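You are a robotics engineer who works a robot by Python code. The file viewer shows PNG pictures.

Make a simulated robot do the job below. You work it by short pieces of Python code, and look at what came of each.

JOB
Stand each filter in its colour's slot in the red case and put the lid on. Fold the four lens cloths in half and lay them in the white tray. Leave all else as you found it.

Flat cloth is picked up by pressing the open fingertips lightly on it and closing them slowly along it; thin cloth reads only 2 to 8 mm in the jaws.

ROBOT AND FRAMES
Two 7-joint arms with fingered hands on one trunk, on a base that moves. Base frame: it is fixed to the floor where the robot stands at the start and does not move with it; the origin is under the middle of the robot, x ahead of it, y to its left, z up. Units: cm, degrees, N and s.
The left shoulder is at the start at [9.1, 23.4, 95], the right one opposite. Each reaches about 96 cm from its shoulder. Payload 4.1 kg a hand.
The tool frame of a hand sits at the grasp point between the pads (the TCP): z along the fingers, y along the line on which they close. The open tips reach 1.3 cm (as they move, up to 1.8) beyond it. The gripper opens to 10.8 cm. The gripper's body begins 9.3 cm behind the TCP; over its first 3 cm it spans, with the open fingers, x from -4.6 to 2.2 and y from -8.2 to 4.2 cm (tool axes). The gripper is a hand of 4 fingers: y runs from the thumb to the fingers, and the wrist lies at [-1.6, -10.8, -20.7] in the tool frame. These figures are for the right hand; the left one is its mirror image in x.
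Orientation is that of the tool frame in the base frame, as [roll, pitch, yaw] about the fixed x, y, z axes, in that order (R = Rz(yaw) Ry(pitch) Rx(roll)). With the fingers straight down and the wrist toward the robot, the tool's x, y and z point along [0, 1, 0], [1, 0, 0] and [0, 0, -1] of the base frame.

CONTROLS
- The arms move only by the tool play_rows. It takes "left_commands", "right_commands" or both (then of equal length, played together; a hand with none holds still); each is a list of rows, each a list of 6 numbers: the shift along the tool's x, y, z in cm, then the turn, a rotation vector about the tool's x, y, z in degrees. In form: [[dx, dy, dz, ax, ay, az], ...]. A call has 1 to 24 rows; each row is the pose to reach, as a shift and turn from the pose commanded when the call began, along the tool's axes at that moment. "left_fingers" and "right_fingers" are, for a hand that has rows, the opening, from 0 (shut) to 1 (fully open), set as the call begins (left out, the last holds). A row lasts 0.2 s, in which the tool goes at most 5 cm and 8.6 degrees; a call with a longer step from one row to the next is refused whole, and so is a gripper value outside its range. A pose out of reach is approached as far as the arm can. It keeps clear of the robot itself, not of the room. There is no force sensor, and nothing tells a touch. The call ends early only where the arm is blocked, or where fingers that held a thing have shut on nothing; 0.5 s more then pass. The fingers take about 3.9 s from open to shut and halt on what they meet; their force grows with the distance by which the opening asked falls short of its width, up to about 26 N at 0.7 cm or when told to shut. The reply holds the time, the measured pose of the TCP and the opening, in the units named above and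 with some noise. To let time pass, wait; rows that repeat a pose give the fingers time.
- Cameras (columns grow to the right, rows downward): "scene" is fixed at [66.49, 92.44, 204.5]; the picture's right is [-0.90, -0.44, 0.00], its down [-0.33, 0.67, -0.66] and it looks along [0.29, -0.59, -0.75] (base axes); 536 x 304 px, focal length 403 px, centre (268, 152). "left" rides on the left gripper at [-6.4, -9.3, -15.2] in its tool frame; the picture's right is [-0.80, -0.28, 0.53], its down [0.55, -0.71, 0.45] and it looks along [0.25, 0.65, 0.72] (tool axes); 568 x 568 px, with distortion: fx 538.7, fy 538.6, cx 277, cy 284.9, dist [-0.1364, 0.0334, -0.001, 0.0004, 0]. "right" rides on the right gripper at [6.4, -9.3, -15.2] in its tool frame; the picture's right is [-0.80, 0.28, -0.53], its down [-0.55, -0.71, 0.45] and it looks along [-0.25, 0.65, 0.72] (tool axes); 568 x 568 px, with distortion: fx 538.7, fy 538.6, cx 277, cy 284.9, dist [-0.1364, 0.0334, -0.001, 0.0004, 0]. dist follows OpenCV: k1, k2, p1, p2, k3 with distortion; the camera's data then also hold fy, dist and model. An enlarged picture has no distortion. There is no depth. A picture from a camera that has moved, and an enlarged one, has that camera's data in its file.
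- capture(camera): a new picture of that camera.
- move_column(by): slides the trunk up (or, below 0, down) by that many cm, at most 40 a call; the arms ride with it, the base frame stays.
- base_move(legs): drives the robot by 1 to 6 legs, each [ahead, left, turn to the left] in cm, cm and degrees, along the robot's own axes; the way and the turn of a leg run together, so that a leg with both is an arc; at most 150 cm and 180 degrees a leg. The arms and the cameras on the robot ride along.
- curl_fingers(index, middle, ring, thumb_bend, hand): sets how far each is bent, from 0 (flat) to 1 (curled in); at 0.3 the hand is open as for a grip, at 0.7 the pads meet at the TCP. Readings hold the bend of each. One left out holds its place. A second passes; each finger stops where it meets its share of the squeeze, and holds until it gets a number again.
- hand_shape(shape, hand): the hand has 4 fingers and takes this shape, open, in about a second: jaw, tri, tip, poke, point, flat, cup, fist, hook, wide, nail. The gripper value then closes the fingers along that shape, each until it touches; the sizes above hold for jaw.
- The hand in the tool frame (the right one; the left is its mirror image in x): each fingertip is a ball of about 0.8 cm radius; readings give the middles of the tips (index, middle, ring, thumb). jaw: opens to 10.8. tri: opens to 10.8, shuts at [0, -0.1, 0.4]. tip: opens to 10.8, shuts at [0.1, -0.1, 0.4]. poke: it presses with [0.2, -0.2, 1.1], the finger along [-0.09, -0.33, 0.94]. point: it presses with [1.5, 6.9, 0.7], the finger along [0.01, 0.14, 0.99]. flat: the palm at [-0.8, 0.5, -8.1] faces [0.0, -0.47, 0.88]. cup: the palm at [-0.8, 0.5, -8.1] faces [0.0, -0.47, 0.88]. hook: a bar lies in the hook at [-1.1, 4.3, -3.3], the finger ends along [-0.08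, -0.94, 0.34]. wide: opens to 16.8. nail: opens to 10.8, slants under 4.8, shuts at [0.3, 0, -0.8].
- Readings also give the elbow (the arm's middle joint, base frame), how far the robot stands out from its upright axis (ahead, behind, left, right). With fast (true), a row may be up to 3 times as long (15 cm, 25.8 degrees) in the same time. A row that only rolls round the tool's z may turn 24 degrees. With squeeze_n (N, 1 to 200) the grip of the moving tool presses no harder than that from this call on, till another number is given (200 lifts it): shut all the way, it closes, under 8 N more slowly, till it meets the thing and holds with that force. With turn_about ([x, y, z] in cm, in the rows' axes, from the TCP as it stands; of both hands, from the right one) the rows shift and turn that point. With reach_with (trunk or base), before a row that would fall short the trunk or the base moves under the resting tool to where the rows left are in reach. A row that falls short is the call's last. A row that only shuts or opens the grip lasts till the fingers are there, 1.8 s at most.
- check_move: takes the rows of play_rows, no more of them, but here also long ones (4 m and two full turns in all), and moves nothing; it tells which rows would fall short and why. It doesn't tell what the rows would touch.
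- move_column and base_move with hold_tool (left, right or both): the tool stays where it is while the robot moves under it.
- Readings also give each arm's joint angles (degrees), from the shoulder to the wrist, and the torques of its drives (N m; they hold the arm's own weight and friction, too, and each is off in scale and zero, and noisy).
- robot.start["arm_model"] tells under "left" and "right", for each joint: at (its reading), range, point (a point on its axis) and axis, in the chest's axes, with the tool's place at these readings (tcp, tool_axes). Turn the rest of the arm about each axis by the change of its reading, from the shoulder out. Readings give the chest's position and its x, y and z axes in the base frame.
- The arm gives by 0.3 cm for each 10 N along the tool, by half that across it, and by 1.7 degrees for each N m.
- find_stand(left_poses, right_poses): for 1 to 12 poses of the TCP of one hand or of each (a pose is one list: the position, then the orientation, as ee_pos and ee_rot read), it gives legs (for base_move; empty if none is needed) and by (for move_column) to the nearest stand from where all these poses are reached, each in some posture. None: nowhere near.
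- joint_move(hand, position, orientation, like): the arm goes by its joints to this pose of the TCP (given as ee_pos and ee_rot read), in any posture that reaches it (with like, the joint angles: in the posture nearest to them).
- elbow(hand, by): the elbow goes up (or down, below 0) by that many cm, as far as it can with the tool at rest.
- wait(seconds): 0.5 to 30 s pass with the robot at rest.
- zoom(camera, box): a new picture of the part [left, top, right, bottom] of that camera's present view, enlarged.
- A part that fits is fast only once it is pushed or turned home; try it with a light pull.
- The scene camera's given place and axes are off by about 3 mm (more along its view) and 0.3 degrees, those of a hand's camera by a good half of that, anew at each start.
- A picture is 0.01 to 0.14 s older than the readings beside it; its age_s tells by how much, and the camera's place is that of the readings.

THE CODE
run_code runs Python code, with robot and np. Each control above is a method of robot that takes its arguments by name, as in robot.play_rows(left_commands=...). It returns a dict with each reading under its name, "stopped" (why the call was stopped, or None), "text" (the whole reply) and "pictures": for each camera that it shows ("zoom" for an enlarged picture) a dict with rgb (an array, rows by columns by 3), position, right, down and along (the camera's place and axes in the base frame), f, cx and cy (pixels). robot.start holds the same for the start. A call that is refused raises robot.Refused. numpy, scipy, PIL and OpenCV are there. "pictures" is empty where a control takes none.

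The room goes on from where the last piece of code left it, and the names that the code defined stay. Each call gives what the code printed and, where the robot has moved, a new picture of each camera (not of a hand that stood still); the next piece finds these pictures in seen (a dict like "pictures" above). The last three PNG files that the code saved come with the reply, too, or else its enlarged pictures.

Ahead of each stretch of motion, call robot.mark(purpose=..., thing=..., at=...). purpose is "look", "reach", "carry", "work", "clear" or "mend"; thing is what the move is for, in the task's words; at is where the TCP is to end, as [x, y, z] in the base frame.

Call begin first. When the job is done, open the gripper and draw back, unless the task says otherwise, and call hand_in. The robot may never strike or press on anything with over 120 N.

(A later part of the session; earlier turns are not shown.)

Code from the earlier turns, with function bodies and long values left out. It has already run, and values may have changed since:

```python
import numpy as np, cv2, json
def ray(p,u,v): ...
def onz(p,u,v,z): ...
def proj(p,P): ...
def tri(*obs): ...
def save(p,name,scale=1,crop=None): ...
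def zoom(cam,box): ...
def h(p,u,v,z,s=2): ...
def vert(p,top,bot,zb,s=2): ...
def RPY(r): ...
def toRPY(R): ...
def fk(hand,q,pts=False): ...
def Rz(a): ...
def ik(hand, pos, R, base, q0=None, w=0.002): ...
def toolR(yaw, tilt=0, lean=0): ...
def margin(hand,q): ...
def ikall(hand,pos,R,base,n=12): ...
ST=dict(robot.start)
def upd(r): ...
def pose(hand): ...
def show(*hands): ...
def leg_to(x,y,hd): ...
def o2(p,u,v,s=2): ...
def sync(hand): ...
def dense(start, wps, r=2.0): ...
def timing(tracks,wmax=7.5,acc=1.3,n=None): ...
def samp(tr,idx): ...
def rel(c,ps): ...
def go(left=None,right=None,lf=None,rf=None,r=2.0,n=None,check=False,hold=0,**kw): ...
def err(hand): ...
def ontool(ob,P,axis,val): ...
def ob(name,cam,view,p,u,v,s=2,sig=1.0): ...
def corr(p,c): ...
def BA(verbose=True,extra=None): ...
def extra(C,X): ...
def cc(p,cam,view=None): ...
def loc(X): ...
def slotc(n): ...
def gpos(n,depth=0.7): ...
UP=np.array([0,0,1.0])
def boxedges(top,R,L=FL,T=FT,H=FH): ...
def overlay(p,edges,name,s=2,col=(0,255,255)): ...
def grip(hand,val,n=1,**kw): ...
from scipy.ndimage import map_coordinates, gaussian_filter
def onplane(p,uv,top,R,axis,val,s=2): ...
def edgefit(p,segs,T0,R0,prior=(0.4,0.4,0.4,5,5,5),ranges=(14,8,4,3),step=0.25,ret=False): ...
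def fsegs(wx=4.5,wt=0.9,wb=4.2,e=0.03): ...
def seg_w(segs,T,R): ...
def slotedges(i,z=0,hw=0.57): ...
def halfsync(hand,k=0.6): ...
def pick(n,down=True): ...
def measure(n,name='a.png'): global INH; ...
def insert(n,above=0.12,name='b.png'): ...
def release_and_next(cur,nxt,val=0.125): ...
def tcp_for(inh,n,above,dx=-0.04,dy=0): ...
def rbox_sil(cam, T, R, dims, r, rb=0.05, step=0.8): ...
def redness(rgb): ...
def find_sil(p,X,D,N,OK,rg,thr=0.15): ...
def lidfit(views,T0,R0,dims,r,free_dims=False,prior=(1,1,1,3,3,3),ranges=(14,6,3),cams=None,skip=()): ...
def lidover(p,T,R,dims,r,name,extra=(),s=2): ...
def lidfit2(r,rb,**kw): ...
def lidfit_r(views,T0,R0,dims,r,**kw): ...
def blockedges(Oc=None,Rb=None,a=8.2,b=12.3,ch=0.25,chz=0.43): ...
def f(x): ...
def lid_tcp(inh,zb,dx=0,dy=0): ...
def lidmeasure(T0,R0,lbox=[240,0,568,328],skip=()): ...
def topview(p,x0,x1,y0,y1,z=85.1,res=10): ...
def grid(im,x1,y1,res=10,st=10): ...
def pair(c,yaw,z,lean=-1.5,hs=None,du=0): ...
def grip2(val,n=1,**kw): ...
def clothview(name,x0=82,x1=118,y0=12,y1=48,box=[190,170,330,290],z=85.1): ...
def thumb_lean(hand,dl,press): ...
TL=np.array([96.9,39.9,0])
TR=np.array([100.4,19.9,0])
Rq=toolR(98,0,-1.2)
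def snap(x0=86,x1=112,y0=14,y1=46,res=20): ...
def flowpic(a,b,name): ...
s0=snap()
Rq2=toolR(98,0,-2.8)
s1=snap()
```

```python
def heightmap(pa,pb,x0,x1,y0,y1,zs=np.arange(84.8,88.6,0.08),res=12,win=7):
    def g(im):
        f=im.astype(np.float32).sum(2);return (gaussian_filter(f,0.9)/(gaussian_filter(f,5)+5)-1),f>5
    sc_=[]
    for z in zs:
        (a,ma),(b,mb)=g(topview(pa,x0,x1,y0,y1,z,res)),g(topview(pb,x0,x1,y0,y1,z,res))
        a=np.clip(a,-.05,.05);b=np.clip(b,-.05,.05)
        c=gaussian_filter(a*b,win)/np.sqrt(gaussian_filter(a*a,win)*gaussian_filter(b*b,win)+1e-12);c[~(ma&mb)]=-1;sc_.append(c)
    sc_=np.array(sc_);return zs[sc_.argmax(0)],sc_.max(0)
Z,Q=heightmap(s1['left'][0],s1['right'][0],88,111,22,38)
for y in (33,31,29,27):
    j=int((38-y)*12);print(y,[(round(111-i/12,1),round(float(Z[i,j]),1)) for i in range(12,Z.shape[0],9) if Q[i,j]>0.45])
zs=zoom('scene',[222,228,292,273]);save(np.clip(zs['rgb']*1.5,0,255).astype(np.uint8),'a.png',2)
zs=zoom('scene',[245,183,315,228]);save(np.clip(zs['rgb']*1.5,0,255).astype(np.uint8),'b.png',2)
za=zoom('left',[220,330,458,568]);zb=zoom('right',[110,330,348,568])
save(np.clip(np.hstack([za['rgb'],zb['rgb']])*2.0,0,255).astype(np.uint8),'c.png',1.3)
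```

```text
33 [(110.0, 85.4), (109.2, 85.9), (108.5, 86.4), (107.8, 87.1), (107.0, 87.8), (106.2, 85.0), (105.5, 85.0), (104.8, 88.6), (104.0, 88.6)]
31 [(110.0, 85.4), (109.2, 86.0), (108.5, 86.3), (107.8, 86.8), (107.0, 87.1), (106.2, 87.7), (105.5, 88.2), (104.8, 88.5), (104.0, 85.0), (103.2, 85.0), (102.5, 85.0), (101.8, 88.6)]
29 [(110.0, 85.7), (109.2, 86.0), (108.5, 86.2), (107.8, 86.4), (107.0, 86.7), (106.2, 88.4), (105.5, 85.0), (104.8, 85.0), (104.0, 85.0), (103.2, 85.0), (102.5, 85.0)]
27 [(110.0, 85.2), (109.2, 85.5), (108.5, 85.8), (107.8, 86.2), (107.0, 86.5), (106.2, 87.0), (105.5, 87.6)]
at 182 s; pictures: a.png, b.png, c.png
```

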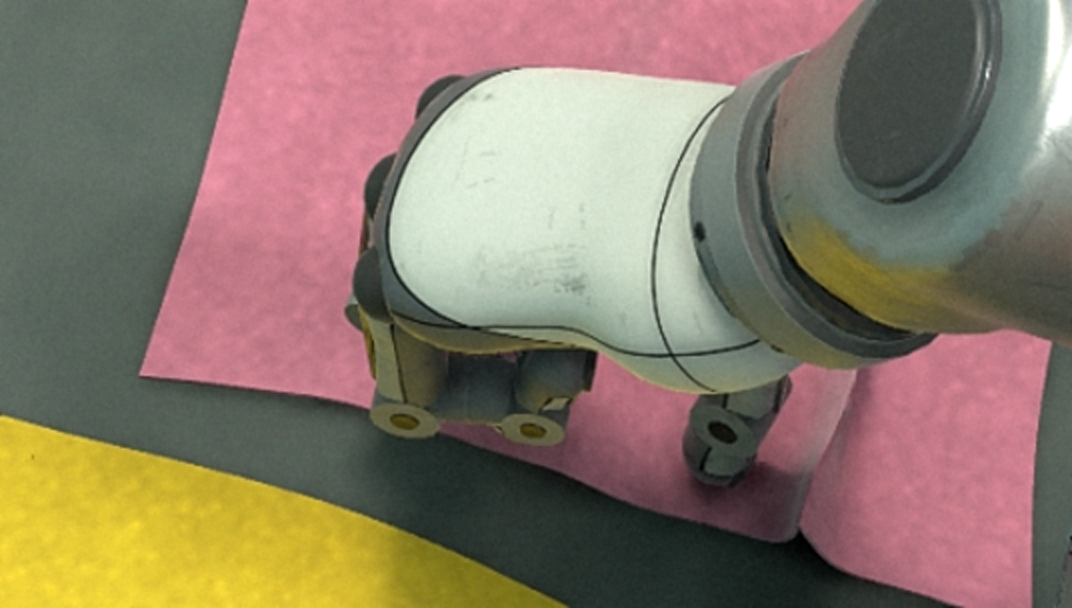

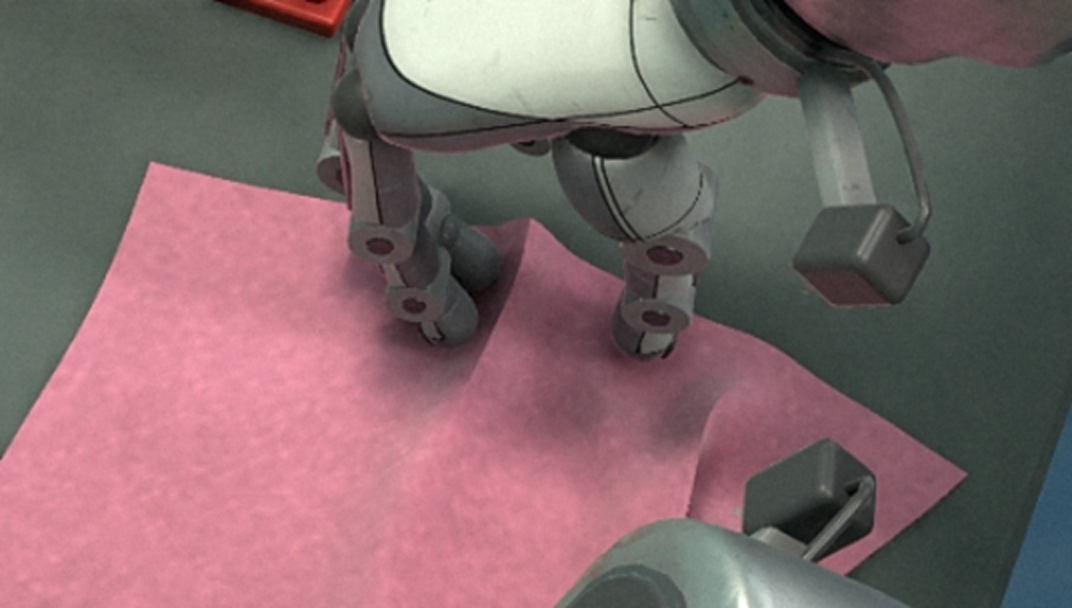

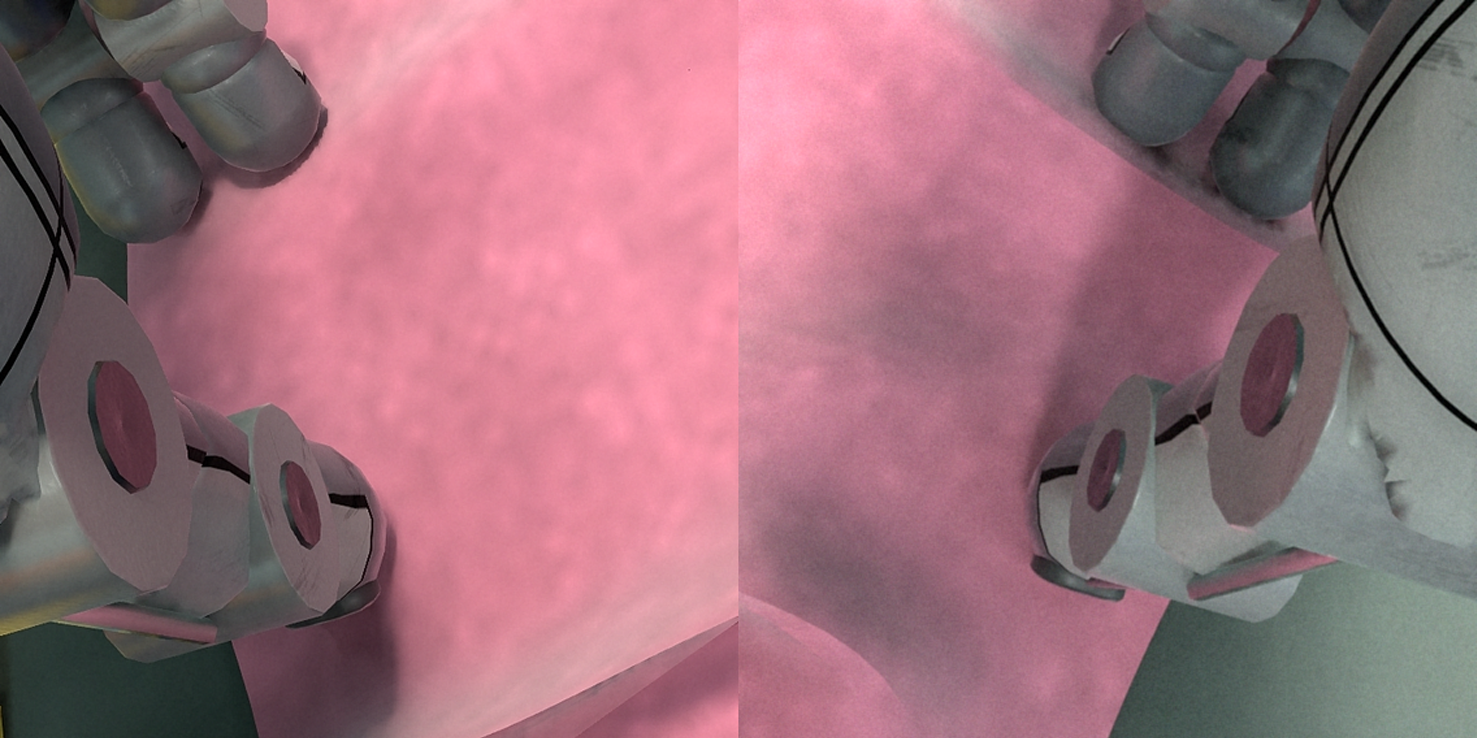

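```python
Rq3=toolR(98,0,-1.2)
go(left=[(TL+86.08*UP,Rq3,0.4)],right=[(TR+86.08*UP,Rq3,0.4)]);print(err('left'),err('right'));show('left','right')
for hd in('left','right'): upd(robot.curl_fingers(thumb_bend=0.60,hand=hd))
upd(robot.wait(seconds=0.5))
show('left','right');print(ST['left_bend'],ST['right_bend'],err('left'),err('right'))
s2_=snap();flowpic(s1,s2_,'c.png')
zs=zoom('scene',[208,182,318,280]);save(np.clip(zs['rgb']*1.3,0,255).astype(np.uint8),'a.png',2.2)
```

```text
(array([-0.14,  0.06,  0.32]), array([0.16, 0.33, 0.1 ])) (array([-0.22,  0.  ,  0.31]), array([-0.48,  0.54,  0.3 ]))
left [96.76, 39.96, 86.4] [179.1, -0.2, 98.1] gap 2.84 tips [[-0.85, 0.83, 0.47], [0.97, 0.75, 0.42], [2.63, -0.79, -6.08], [0.37, -3.36, 0.4]] q [36.1, 35.5, -56.4, 131.9, 14.2, -104.2, 76.0] el [72.5, 68.5, 93.8]
right [100.18, 19.9, 86.39] [179.4, 0.4, 98.3] gap 3.1 tips [[0.91, 0.79, 0.45], [-0.97, 0.74, 0.44], [-2.68, -0.77, -5.98], [-0.37, -3.65, 0.36]] q [77.8, 50.1, -83.9, 118.6, -136.6, 75.4, -88.6] el [91.4, -14.3, 118.8]
t 183.1 base [45.26, 23.89, 5.6] chest [45.36, 24.11, 118.3]
left [96.74, 39.95, 86.41] [178.9, -0.2, 98.1] gap 2.48 tips [[-0.86, 0.84, 0.51], [0.97, 0.75, 0.42], [2.63, -0.79, -6.08], [0.28, -3.03, 0.4]] q [36.1, 35.5, -56.6, 131.9, 13.9, -104.2, 76.1] el [72.5, 68.5, 93.8]
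right [100.12, 19.93, 86.42] [179.2, 0.4, 98.3] gap 2.56 tips [[0.91, 0.79, 0.45], [-0.97, 0.74, 0.44], [-2.68, -0.77, -5.98], [-0.26, -3.1, 0.43]] q [77.7, 50.1, -83.9, 118.8, -136.9, 75.6, -88.3] el [91.4, -14.3, 118.8]
t 185.6 base [45.25, 23.88, 5.6] chest [45.34, 24.11, 118.32]
[0.69, 0.7, 0.95, 0.55] [0.69, 0.7, 0.95, 0.55] (array([-0.16,  0.05,  0.33]), array([0.18, 0.13, 0.1 ])) (array([-0.28,  0.03,  0.34]), array([-0.45,  0.34,  0.3 ]))
at 186 s; pictures: scene, right, left, c.png, a.png
```

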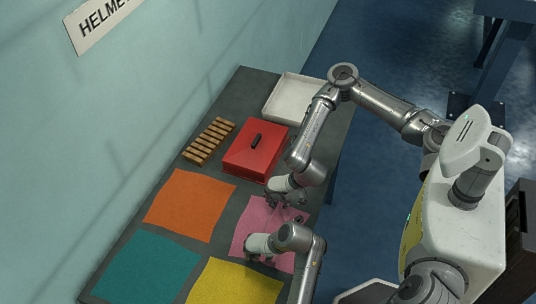

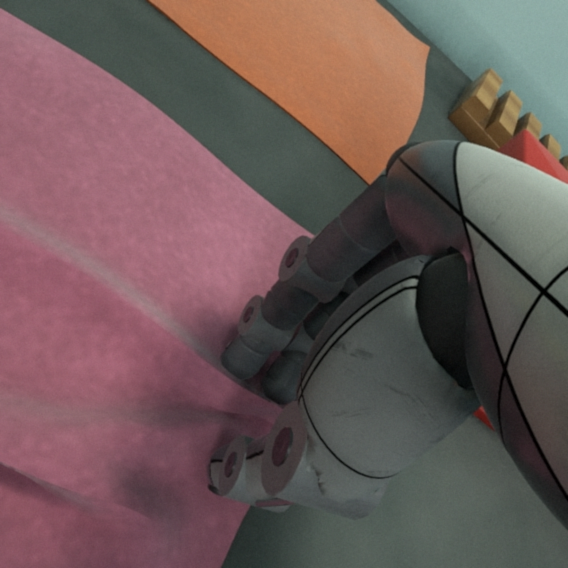

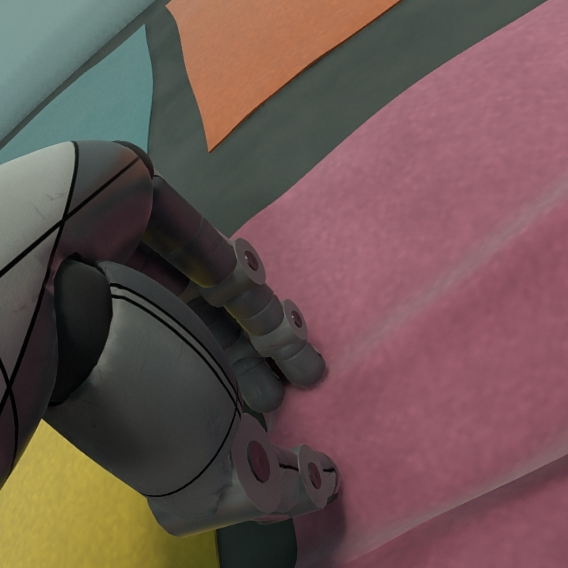

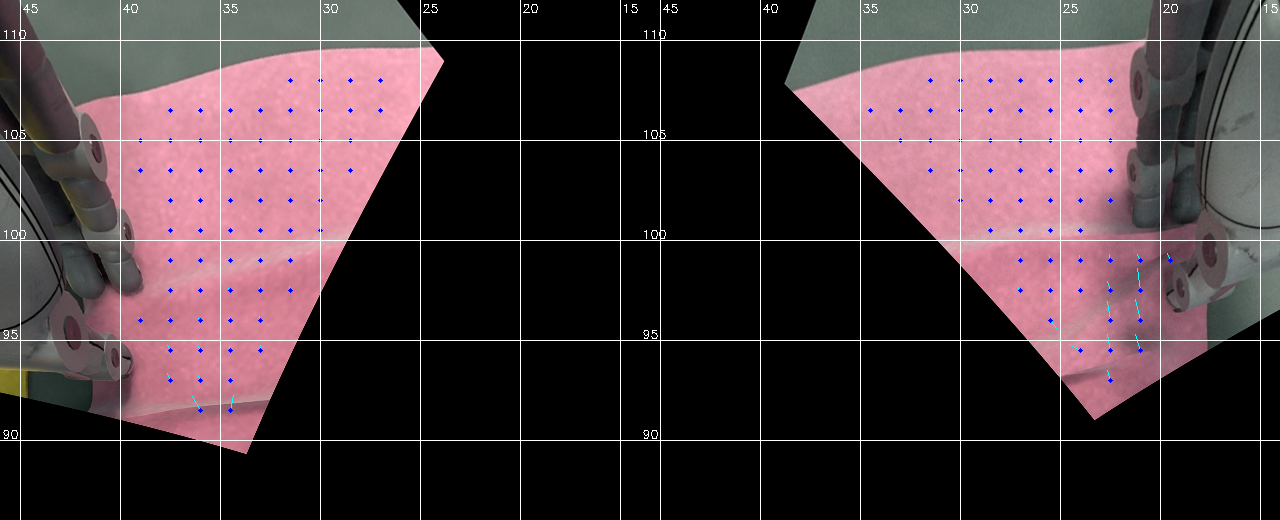

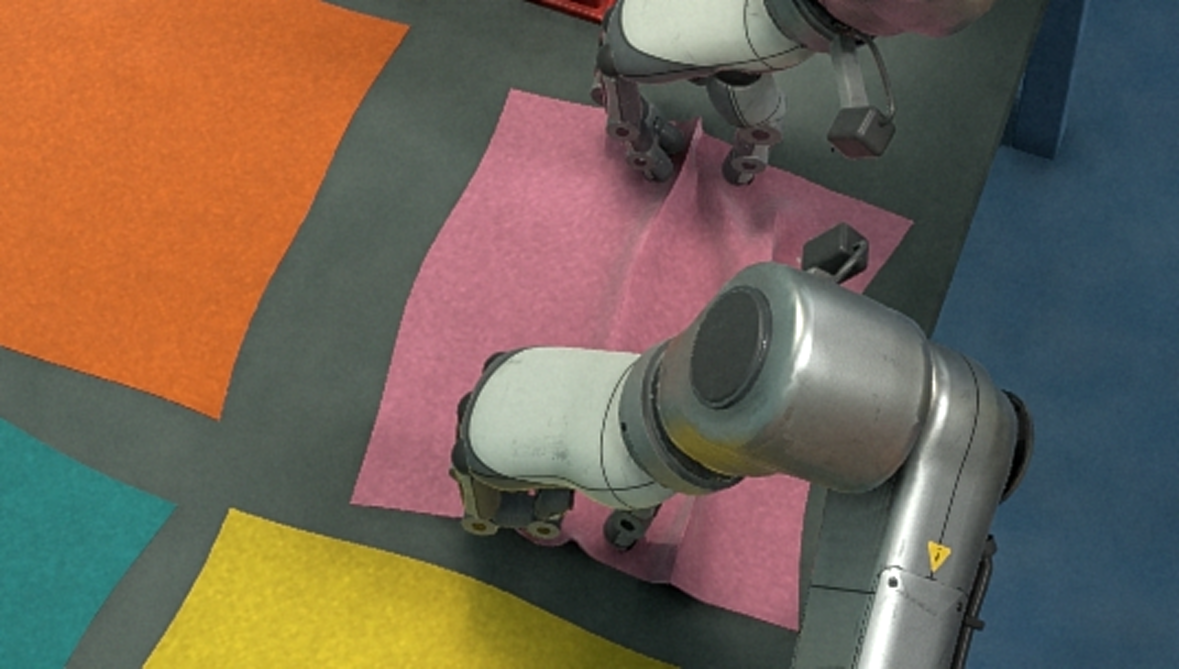

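```python
Rq4=toolR(98,0,-0.4)
go(left=[(TL+86.2*UP,Rq4,0.4)],right=[(TR+86.2*UP,Rq4,0.4)]);print(err('left'),err('right'))
for hd in('left','right'): upd(robot.curl_fingers(thumb_bend=0.78,hand=hd))
upd(robot.wait(seconds=0.6))
show('left','right');print(ST['left_bend'],ST['right_bend'],err('left'),err('right'))
s3_=snap();flowpic(s2_,s3_,'c.png')
zs=zoom('scene',[208,182,318,280]);save(np.clip(zs['rgb']*1.3,0,255).astype(np.uint8),'a.png',2.2)
za=zoom('left',[200,280,438,518]);zb=zoom('right',[130,280,368,518])
save(np.clip(np.hstack([za['rgb'],zb['rgb']])*2.0,0,255).astype(np.uint8),'b.png',1.2)
```

```text
(array([-0.01,  0.07,  0.16]), array([-0.01,  0.1 ,  0.1 ])) (array([-0.17,  0.03,  0.17]), array([-0.44,  0.24,  0.2 ]))
left [96.84, 39.93, 86.38] [179.5, 0.1, 98.1] gap 0.0 tips [[-0.94, 1.04, 0.49], [0.96, 0.82, 0.41], [2.63, -0.79, -6.08], [-0.36, 0.14, -0.06]] q [36.1, 35.4, -56.1, 131.9, 14.8, -104.2, 76.0] el [72.6, 68.5, 93.8]
right [100.29, 19.95, 86.42] [179.4, 0.4, 98.2] gap 0.4 tips [[0.92, 1.13, 0.51], [-0.87, 0.93, 0.5], [-2.68, -0.77, -5.98], [0.08, -0.59, 0.21]] q [77.8, 50.1, -83.9, 118.6, -136.6, 75.5, -88.4] el [91.4, -14.3, 118.8]
t 189.2 base [45.25, 23.89, 5.6] chest [45.47, 24.14, 118.31]
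[0.67, 0.7, 0.95, 0.73] [0.66, 0.67, 0.95, 0.69] (array([-0.06,  0.03,  0.18]), array([-0.09, -0.11,  0.1 ])) (array([-0.11,  0.05,  0.22]), array([-0.37, -0.25,  0.2 ]))
at 189 s; pictures: scene, right, left, c.png, a.png, b.png
```

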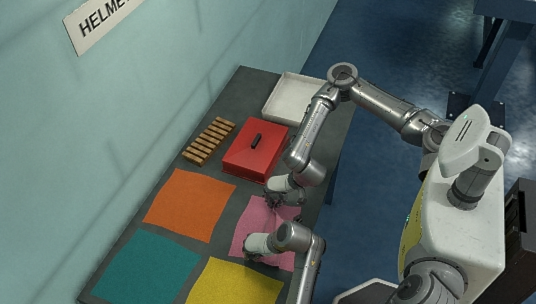

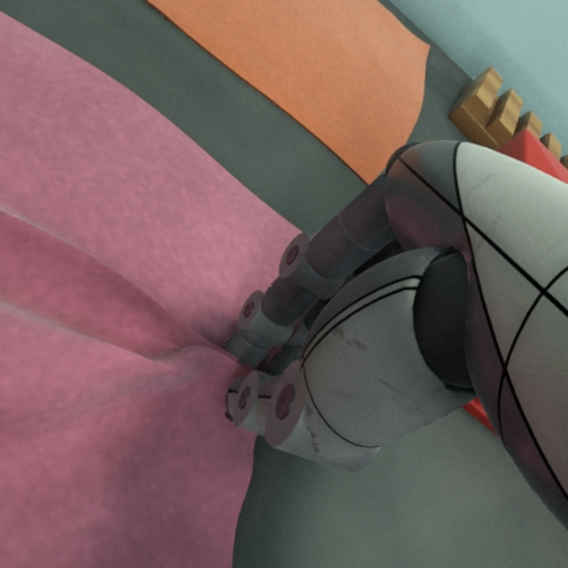

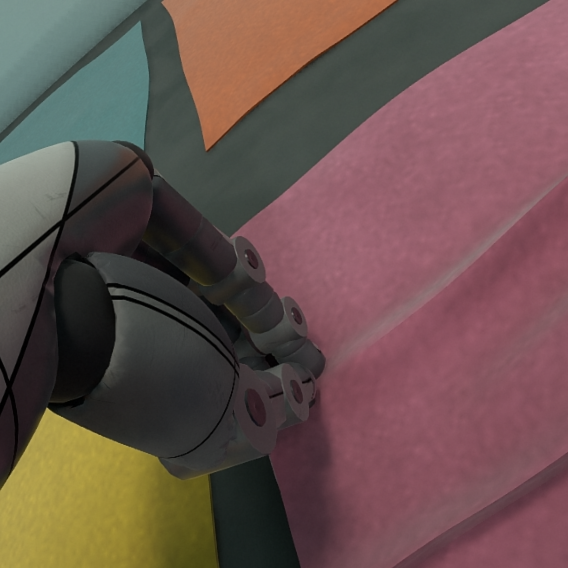

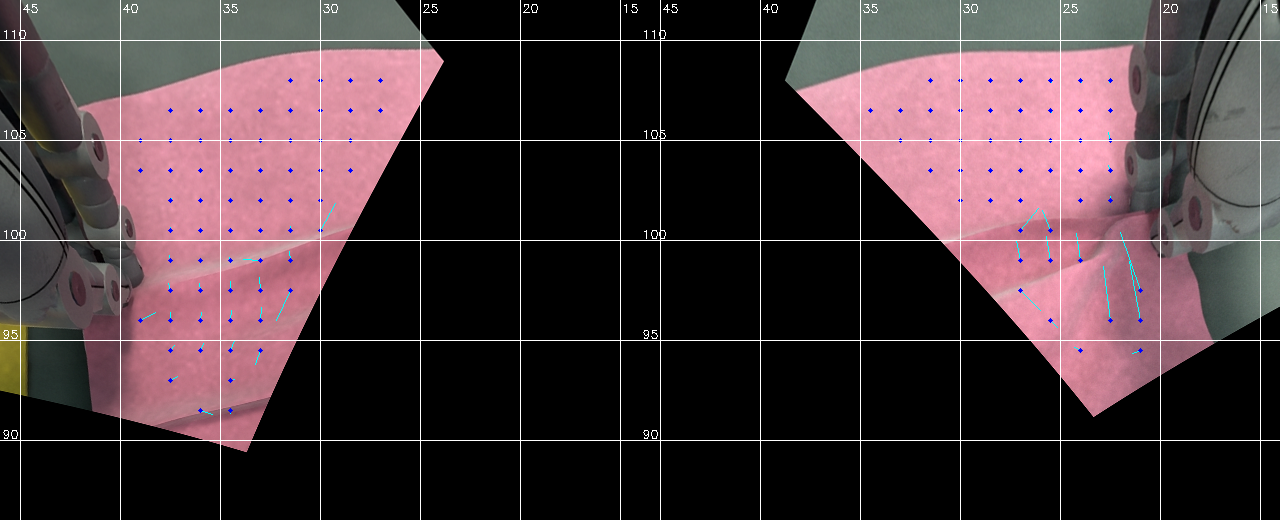

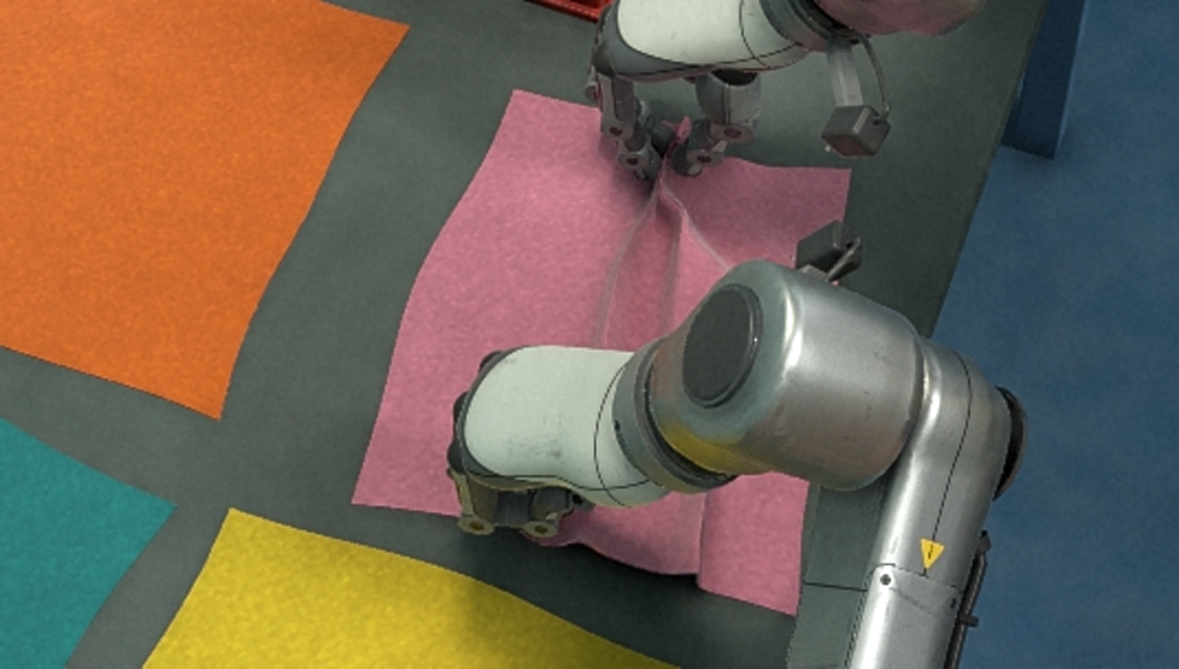

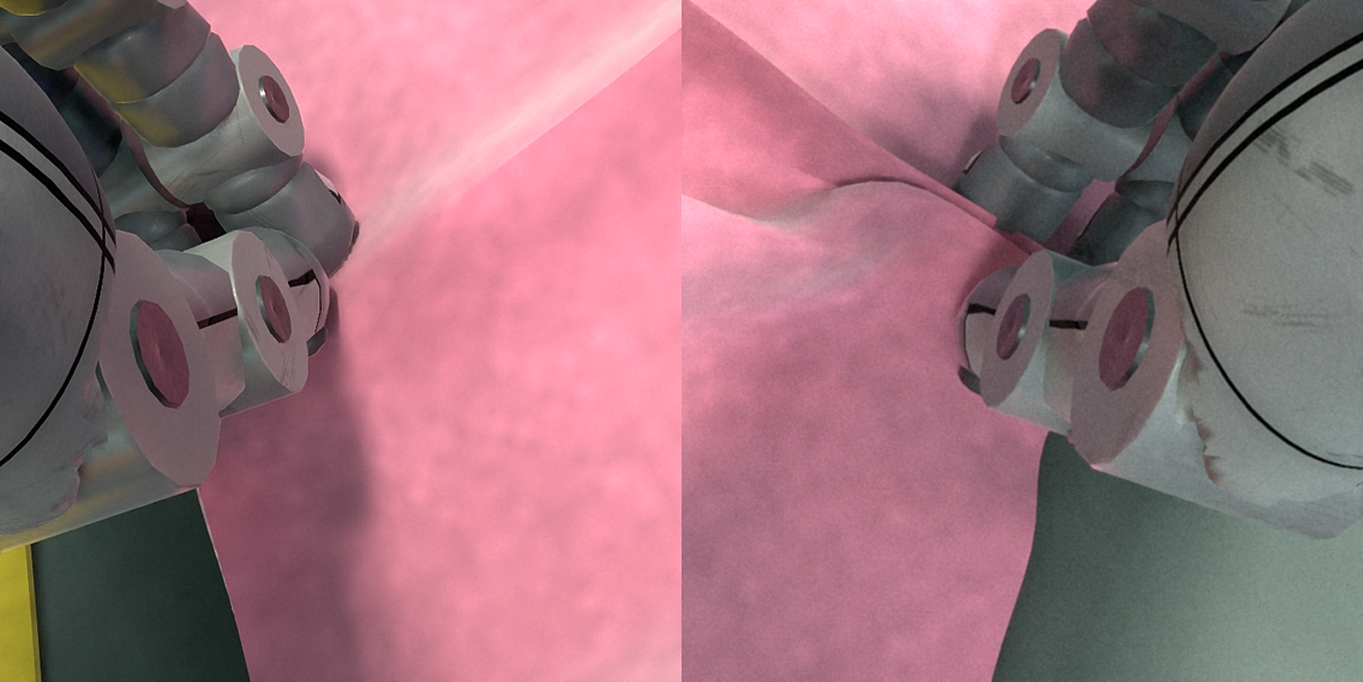

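```python
robot.mark(purpose='mend',thing='pink lens cloth',at=[96.9,39.9,86.3])
go(left=[(TL+87.3*UP,Rq4,0.6)])
upd(robot.curl_fingers(thumb_bend=0.36,index=0.7,middle=0.7,hand='left'))
upd(robot.wait(seconds=1.2));show('left')
TL2=TL+[0.1,-0.35,0]
go(left=[(TL2+86.9*UP,Rq3,0.4,0),(TL2+86.05*UP,Rq3,0.4)],squeeze_n=26);print(err('left'));show('left')
s4=snap()
upd(robot.curl_fingers(thumb_bend=0.56,hand='left'));upd(robot.wait(seconds=0.5))
show('left','right');print(ST['left_bend'],err('left'))
s5=snap();flowpic(s4,s5,'c.png')
zs=zoom('scene',[222,228,292,273]);save(np.clip(zs['rgb']*1.5,0,255).astype(np.uint8),'a.png',2)
```

```text
left [96.89, 39.98, 87.35] [179.6, 0.0, 98.1] gap 4.75 tips [[-0.91, 0.71, 0.42], [0.96, 0.82, 0.41], [2.63, -0.79, -6.08], [0.54, -5.41, 0.26]] q [36.9, 35.3, -55.2, 132.7, 15.9, -105.7, 75.8] el [73.0, 68.3, 94.1]
t 192.8 base [45.25, 23.88, 5.6] chest [45.53, 24.15, 118.31]
(array([-0.04,  0.02,  0.28]), array([-0.13,  0.18,  0.2 ]))
left [96.96, 39.57, 86.33] [179.0, 0.1, 98.2] gap 4.75 tips [[-0.91, 0.71, 0.42], [1.05, 0.7, 0.41], [2.63, -0.79, -6.08], [0.61, -5.36, 0.21]] q [36.1, 34.8, -56.5, 131.6, 13.7, -104.3, 76.1] el [72.6, 68.1, 93.6]
t 194.1 base [45.26, 23.89, 5.6] chest [45.5, 24.13, 118.33]
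left [96.88, 39.57, 86.35] [179.1, 0.1, 98.1] gap 2.88 tips [[-0.91, 0.71, 0.42], [0.99, 0.91, 0.46], [2.63, -0.79, -6.08], [0.18, -3.53, 0.29]] q [36.1, 34.8, -56.4, 131.6, 13.9, -104.3, 76.0] el [72.6, 68.1, 93.6]
right [100.27, 19.94, 86.42] [179.4, 0.4, 98.2] gap 0.4 tips [[0.88, 1.04, 0.5], [-0.95, 1.07, 0.5], [-2.68, -0.77, -5.98], [0.12, -0.57, 0.21]] q [77.8, 50.0, -83.9, 118.6, -136.6, 75.5, -88.5] el [91.4, -14.3, 118.8]
t 195.6 base [45.25, 23.89, 5.6] chest [45.42, 24.13, 118.32]
[0.7, 0.7, 0.95, 0.55] (array([-0.12,  0.02,  0.3 ]), array([-0.14,  0.28,  0.1 ]))
at 196 s; pictures: scene, left, c.png, a.png
```

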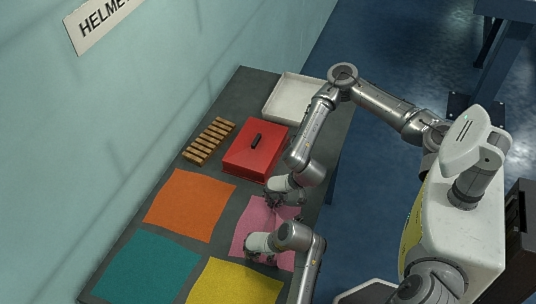

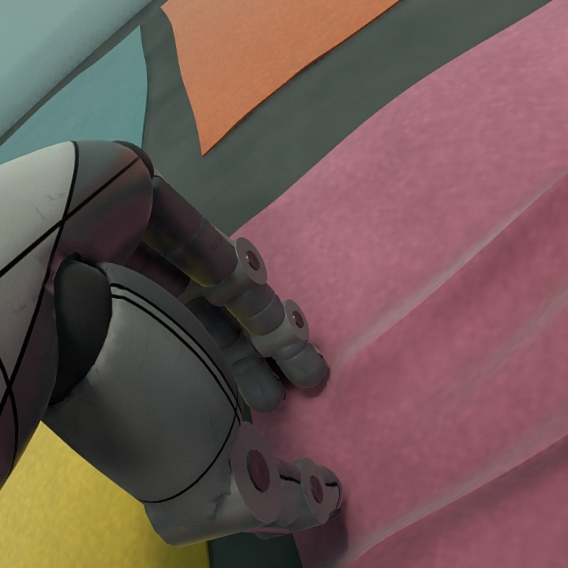

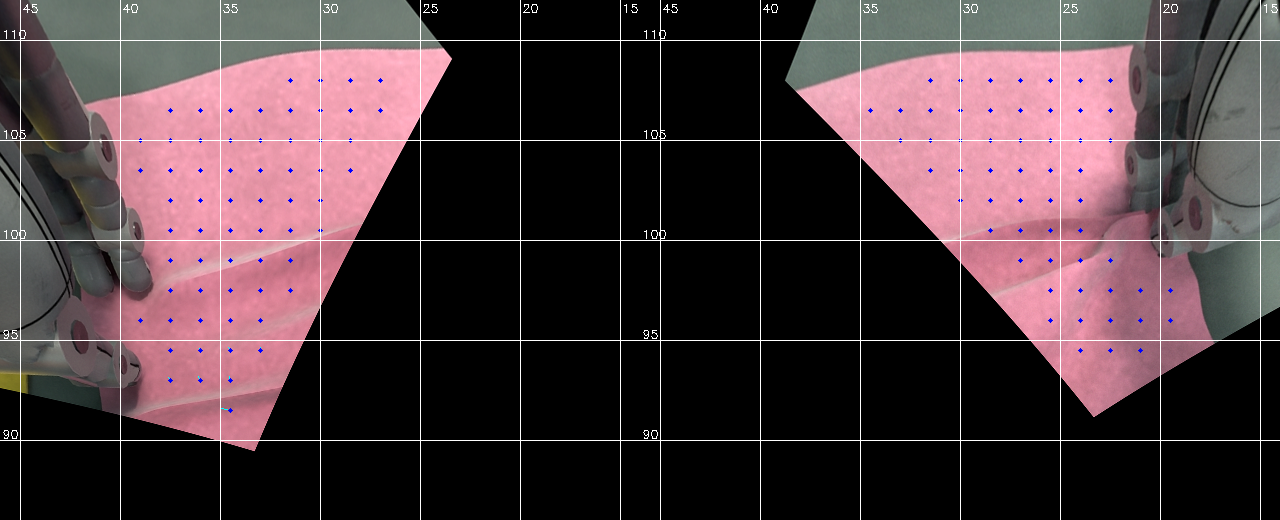

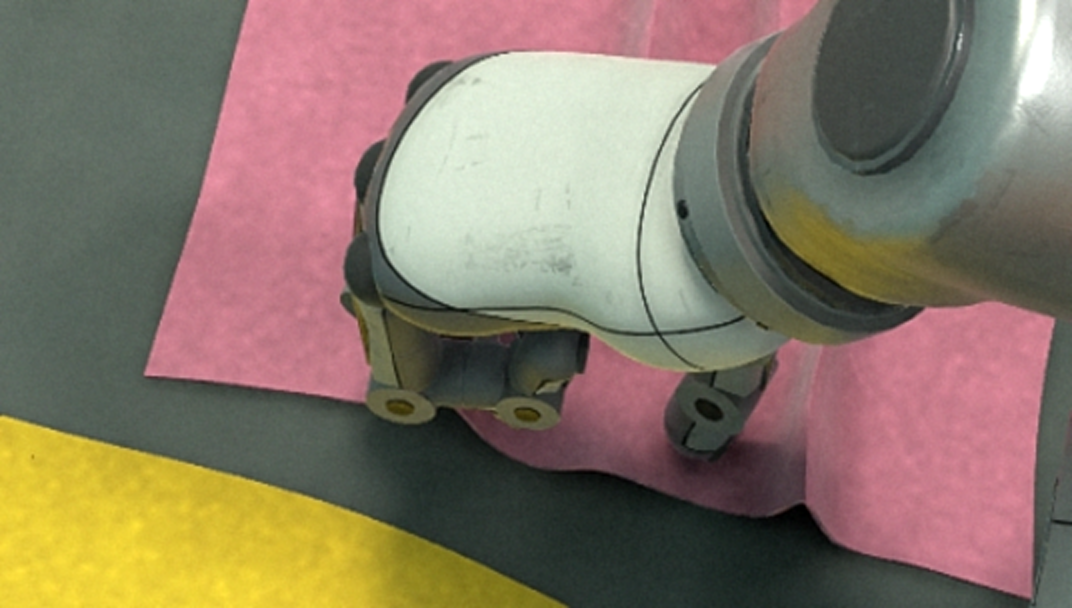

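```python
q=cc(zs,'scene')
pts=[('far corner',(146,376),85.15),('',(300,393),85.15),('crest1',(458,410),86.3),('valley',(545,470),85.15),('bump',(595,472),85.6),('',(680,497),85.15),('valley',(755,517),85.15),('crest',(803,503),86.3),('foot',(835,545),85.15),('near corner',(1032,598),85.15)]
prev=None;tot=0
for nm,uv,z in pts:
    X=h(q,*uv,z);tot+=0 if prev is None else np.linalg.norm(X-prev);prev=X;print(nm,X,round(tot,2))
P=pose('left');print([(P[0]+P[1]@np.array(t)).round(2) for t in ST['left_fingertips']])
P=pose('right');print([(P[0]+P[1]@np.array(t)).round(2) for t in ST['right_fingertips']])
zr_=zoom('scene',[245,183,315,228]);save(np.clip(zr_['rgb']*1.5,0,255).astype(np.uint8),'b.png',2);clothview('a.png')
```

```text
far corner [105.92  43.93  85.15] 0
 [102.39  42.72  85.15] 3.73
crest1 [98.49 41.96 86.3 ] 7.86
valley [96.25 41.93 85.15] 10.39
bump [95.06 41.66 85.6 ] 11.69
 [93.09 41.16 85.15] 13.77
valley [91.29 40.84 85.15] 15.6
crest [90.19 40.54 86.3 ] 17.21
foot [89.31 40.66 85.15] 18.67
near corner [84.65 39.85 85.15] 23.39
[array([97.72, 38.77, 85.94]), array([97.65, 40.68, 85.9 ]), array([95.63, 42.06, 92.41]), array([93.36, 39.25, 86.  ])]
[array([101.18,  20.96,  85.92]), array([101.47,  19.15,  85.94]), array([99.82, 17.21, 92.41]), array([99.69, 19.98, 86.2 ])]
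at 196 s; pictures: b.png, a.png
```

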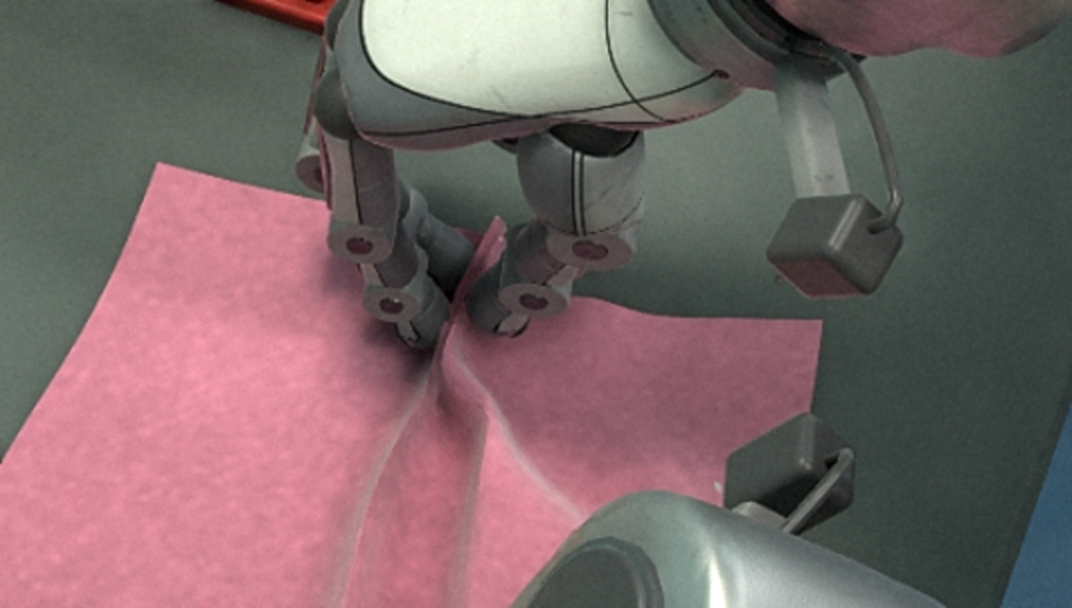

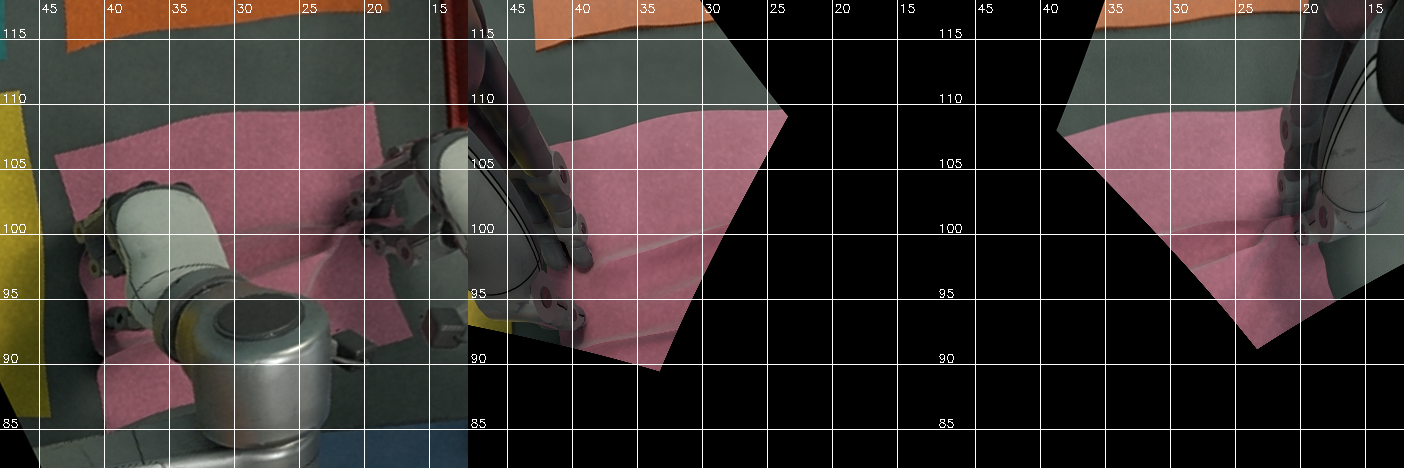

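```python
go(left=[(TL2+87.2*UP,Rq3,0.6)])
upd(robot.curl_fingers(thumb_bend=0.38,hand='left'))
TL3=TL2+[0,1.05,0]
go(left=[(TL3+87.1*UP,Rq3,0.4,0.2),(TL3+86.05*UP,Rq3,0.4)]);print(err('left'));show('left')
s6=snap()
upd(robot.curl_fingers(thumb_bend=0.55,hand='left'));upd(robot.wait(seconds=0.5))
show('left');print(ST['left_bend'],err('left'))
s7=snap();flowpic(s6,s7,'c.png')
zs=zoom('scene',[222,228,292,273]);save(np.clip(zs['rgb']*1.5,0,255).astype(np.uint8),'a.png',2)
```

```text
(array([-0.01,  0.02,  0.25]), array([-0.17, -0.23,  0.2 ]))
left [96.99, 40.62, 86.3] [178.6, 0.2, 98.2] gap 4.54 tips [[-0.91, 0.71, 0.42], [0.99, 0.91, 0.46], [2.63, -0.79, -6.08], [0.58, -5.09, 0.31]] q [35.5, 36.6, -56.2, 132.1, 13.8, -102.8, 76.0] el [72.0, 69.2, 94.0]
t 199.6 base [45.26, 23.88, 5.6] chest [45.5, 24.13, 118.35]
left [96.86, 40.61, 86.34] [179.2, 0.1, 98.1] gap 3.28 tips [[-0.9, 0.75, 0.35], [0.99, 0.91, 0.46], [2.63, -0.79, -6.08], [0.43, -3.75, 0.31]] q [35.6, 36.5, -55.9, 132.1, 14.6, -103.1, 75.8] el [72.1, 69.1, 94.0]
t 201.0 base [45.25, 23.89, 5.6] chest [45.39, 24.13, 118.34]
[0.69, 0.7, 0.95, 0.55] (array([-0.14,  0.01,  0.29]), array([-0.16,  0.38,  0.1 ]))
at 201 s; pictures: scene, left, c.png, a.png
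```

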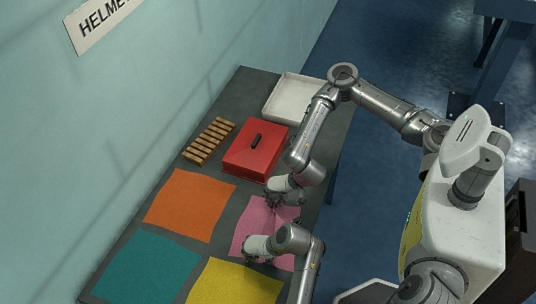

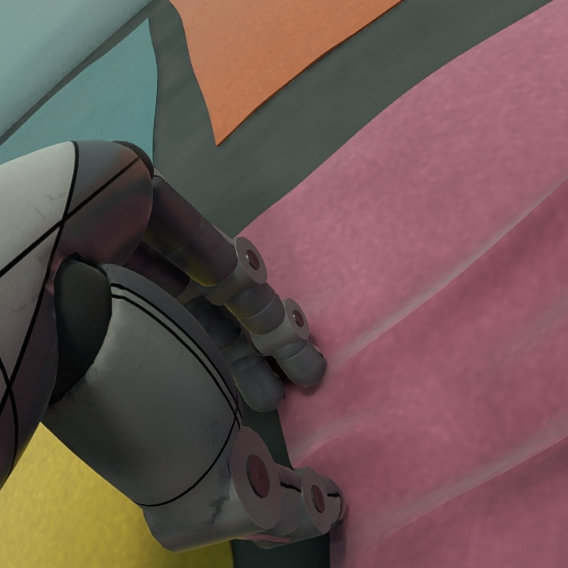

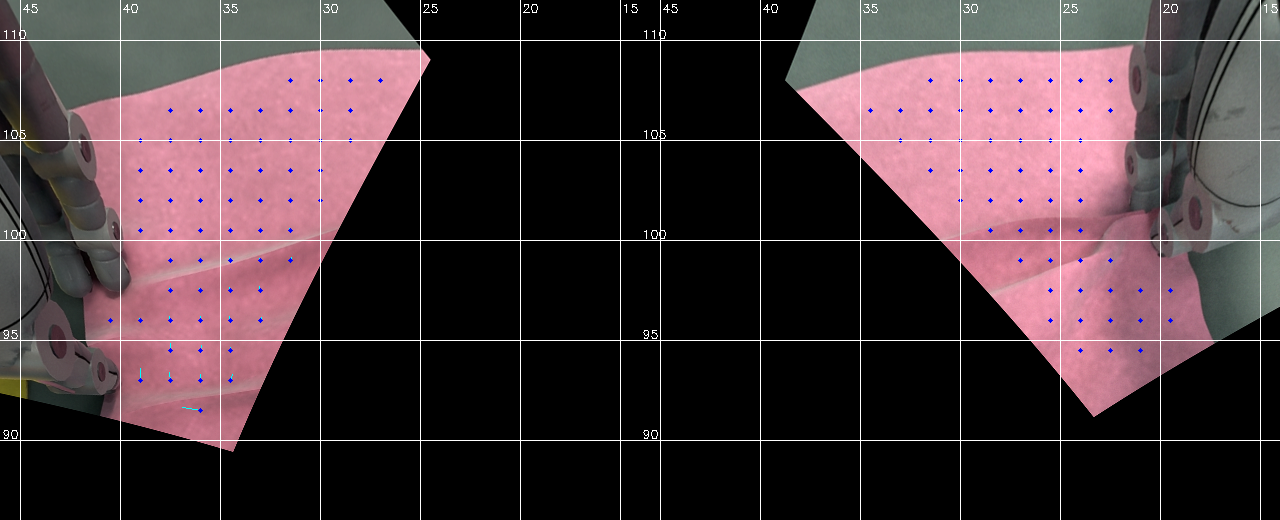

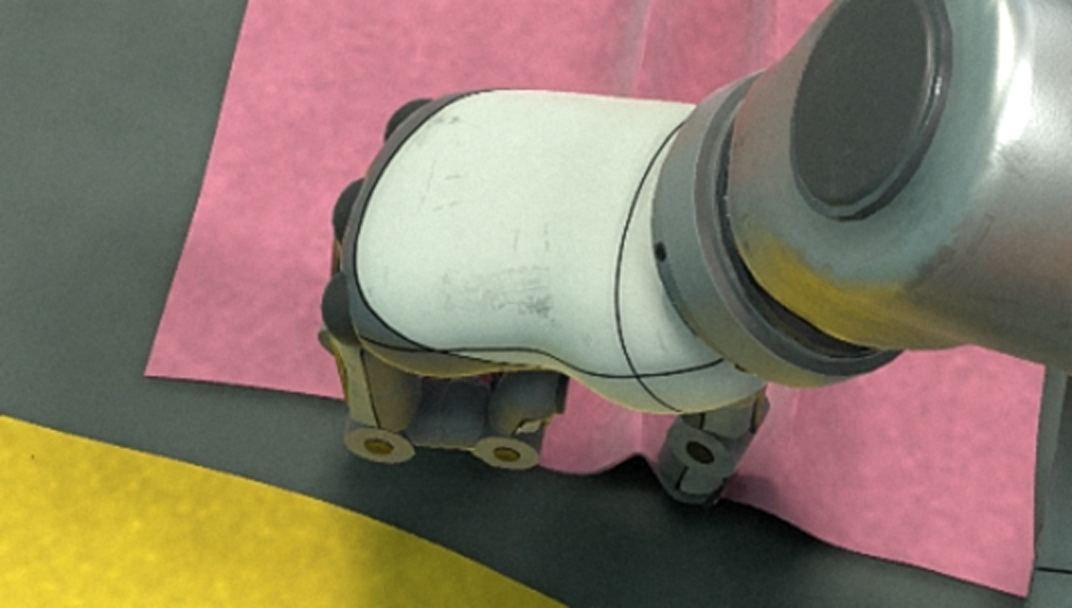

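```python
go(left=[(TL3+[0,-0.2,86.12],toolR(98,0,-1.2),0.4)])
upd(robot.curl_fingers(thumb_bend=0.78,hand='left'));upd(robot.wait(seconds=1.0))
show('left');print(ST['left_bend'],err('left'))
s8=snap();flowpic(s7,s8,'c.png')
zs=zoom('scene',[222,228,292,273]);save(np.clip(zs['rgb']*1.5,0,255).astype(np.uint8),'a.png',2)
za=zoom('left',[200,280,438,518]);save(np.clip(za['rgb']*2.0,0,255).astype(np.uint8),'b.png',1.4)
```

```text
left [96.84, 40.44, 86.31] [178.8, 0.0, 97.8] gap 0.04 tips [[-0.9, 0.75, 0.35], [0.95, 0.74, 0.41], [2.63, -0.79, -6.08], [-0.21, -0.5, 0.03]] q [35.6, 36.4, -56.3, 132.1, 14.0, -103.0, 75.8] el [72.1, 69.0, 94.0]
t 203.5 base [45.25, 23.89, 5.6] chest [45.41, 24.13, 118.34]
[0.69, 0.7, 0.95, 0.72] (array([-0.16,  0.04,  0.19]), array([-0. ,  0. , -0.2]))
at 203 s; pictures: scene, left, c.png, a.png, b.png
```

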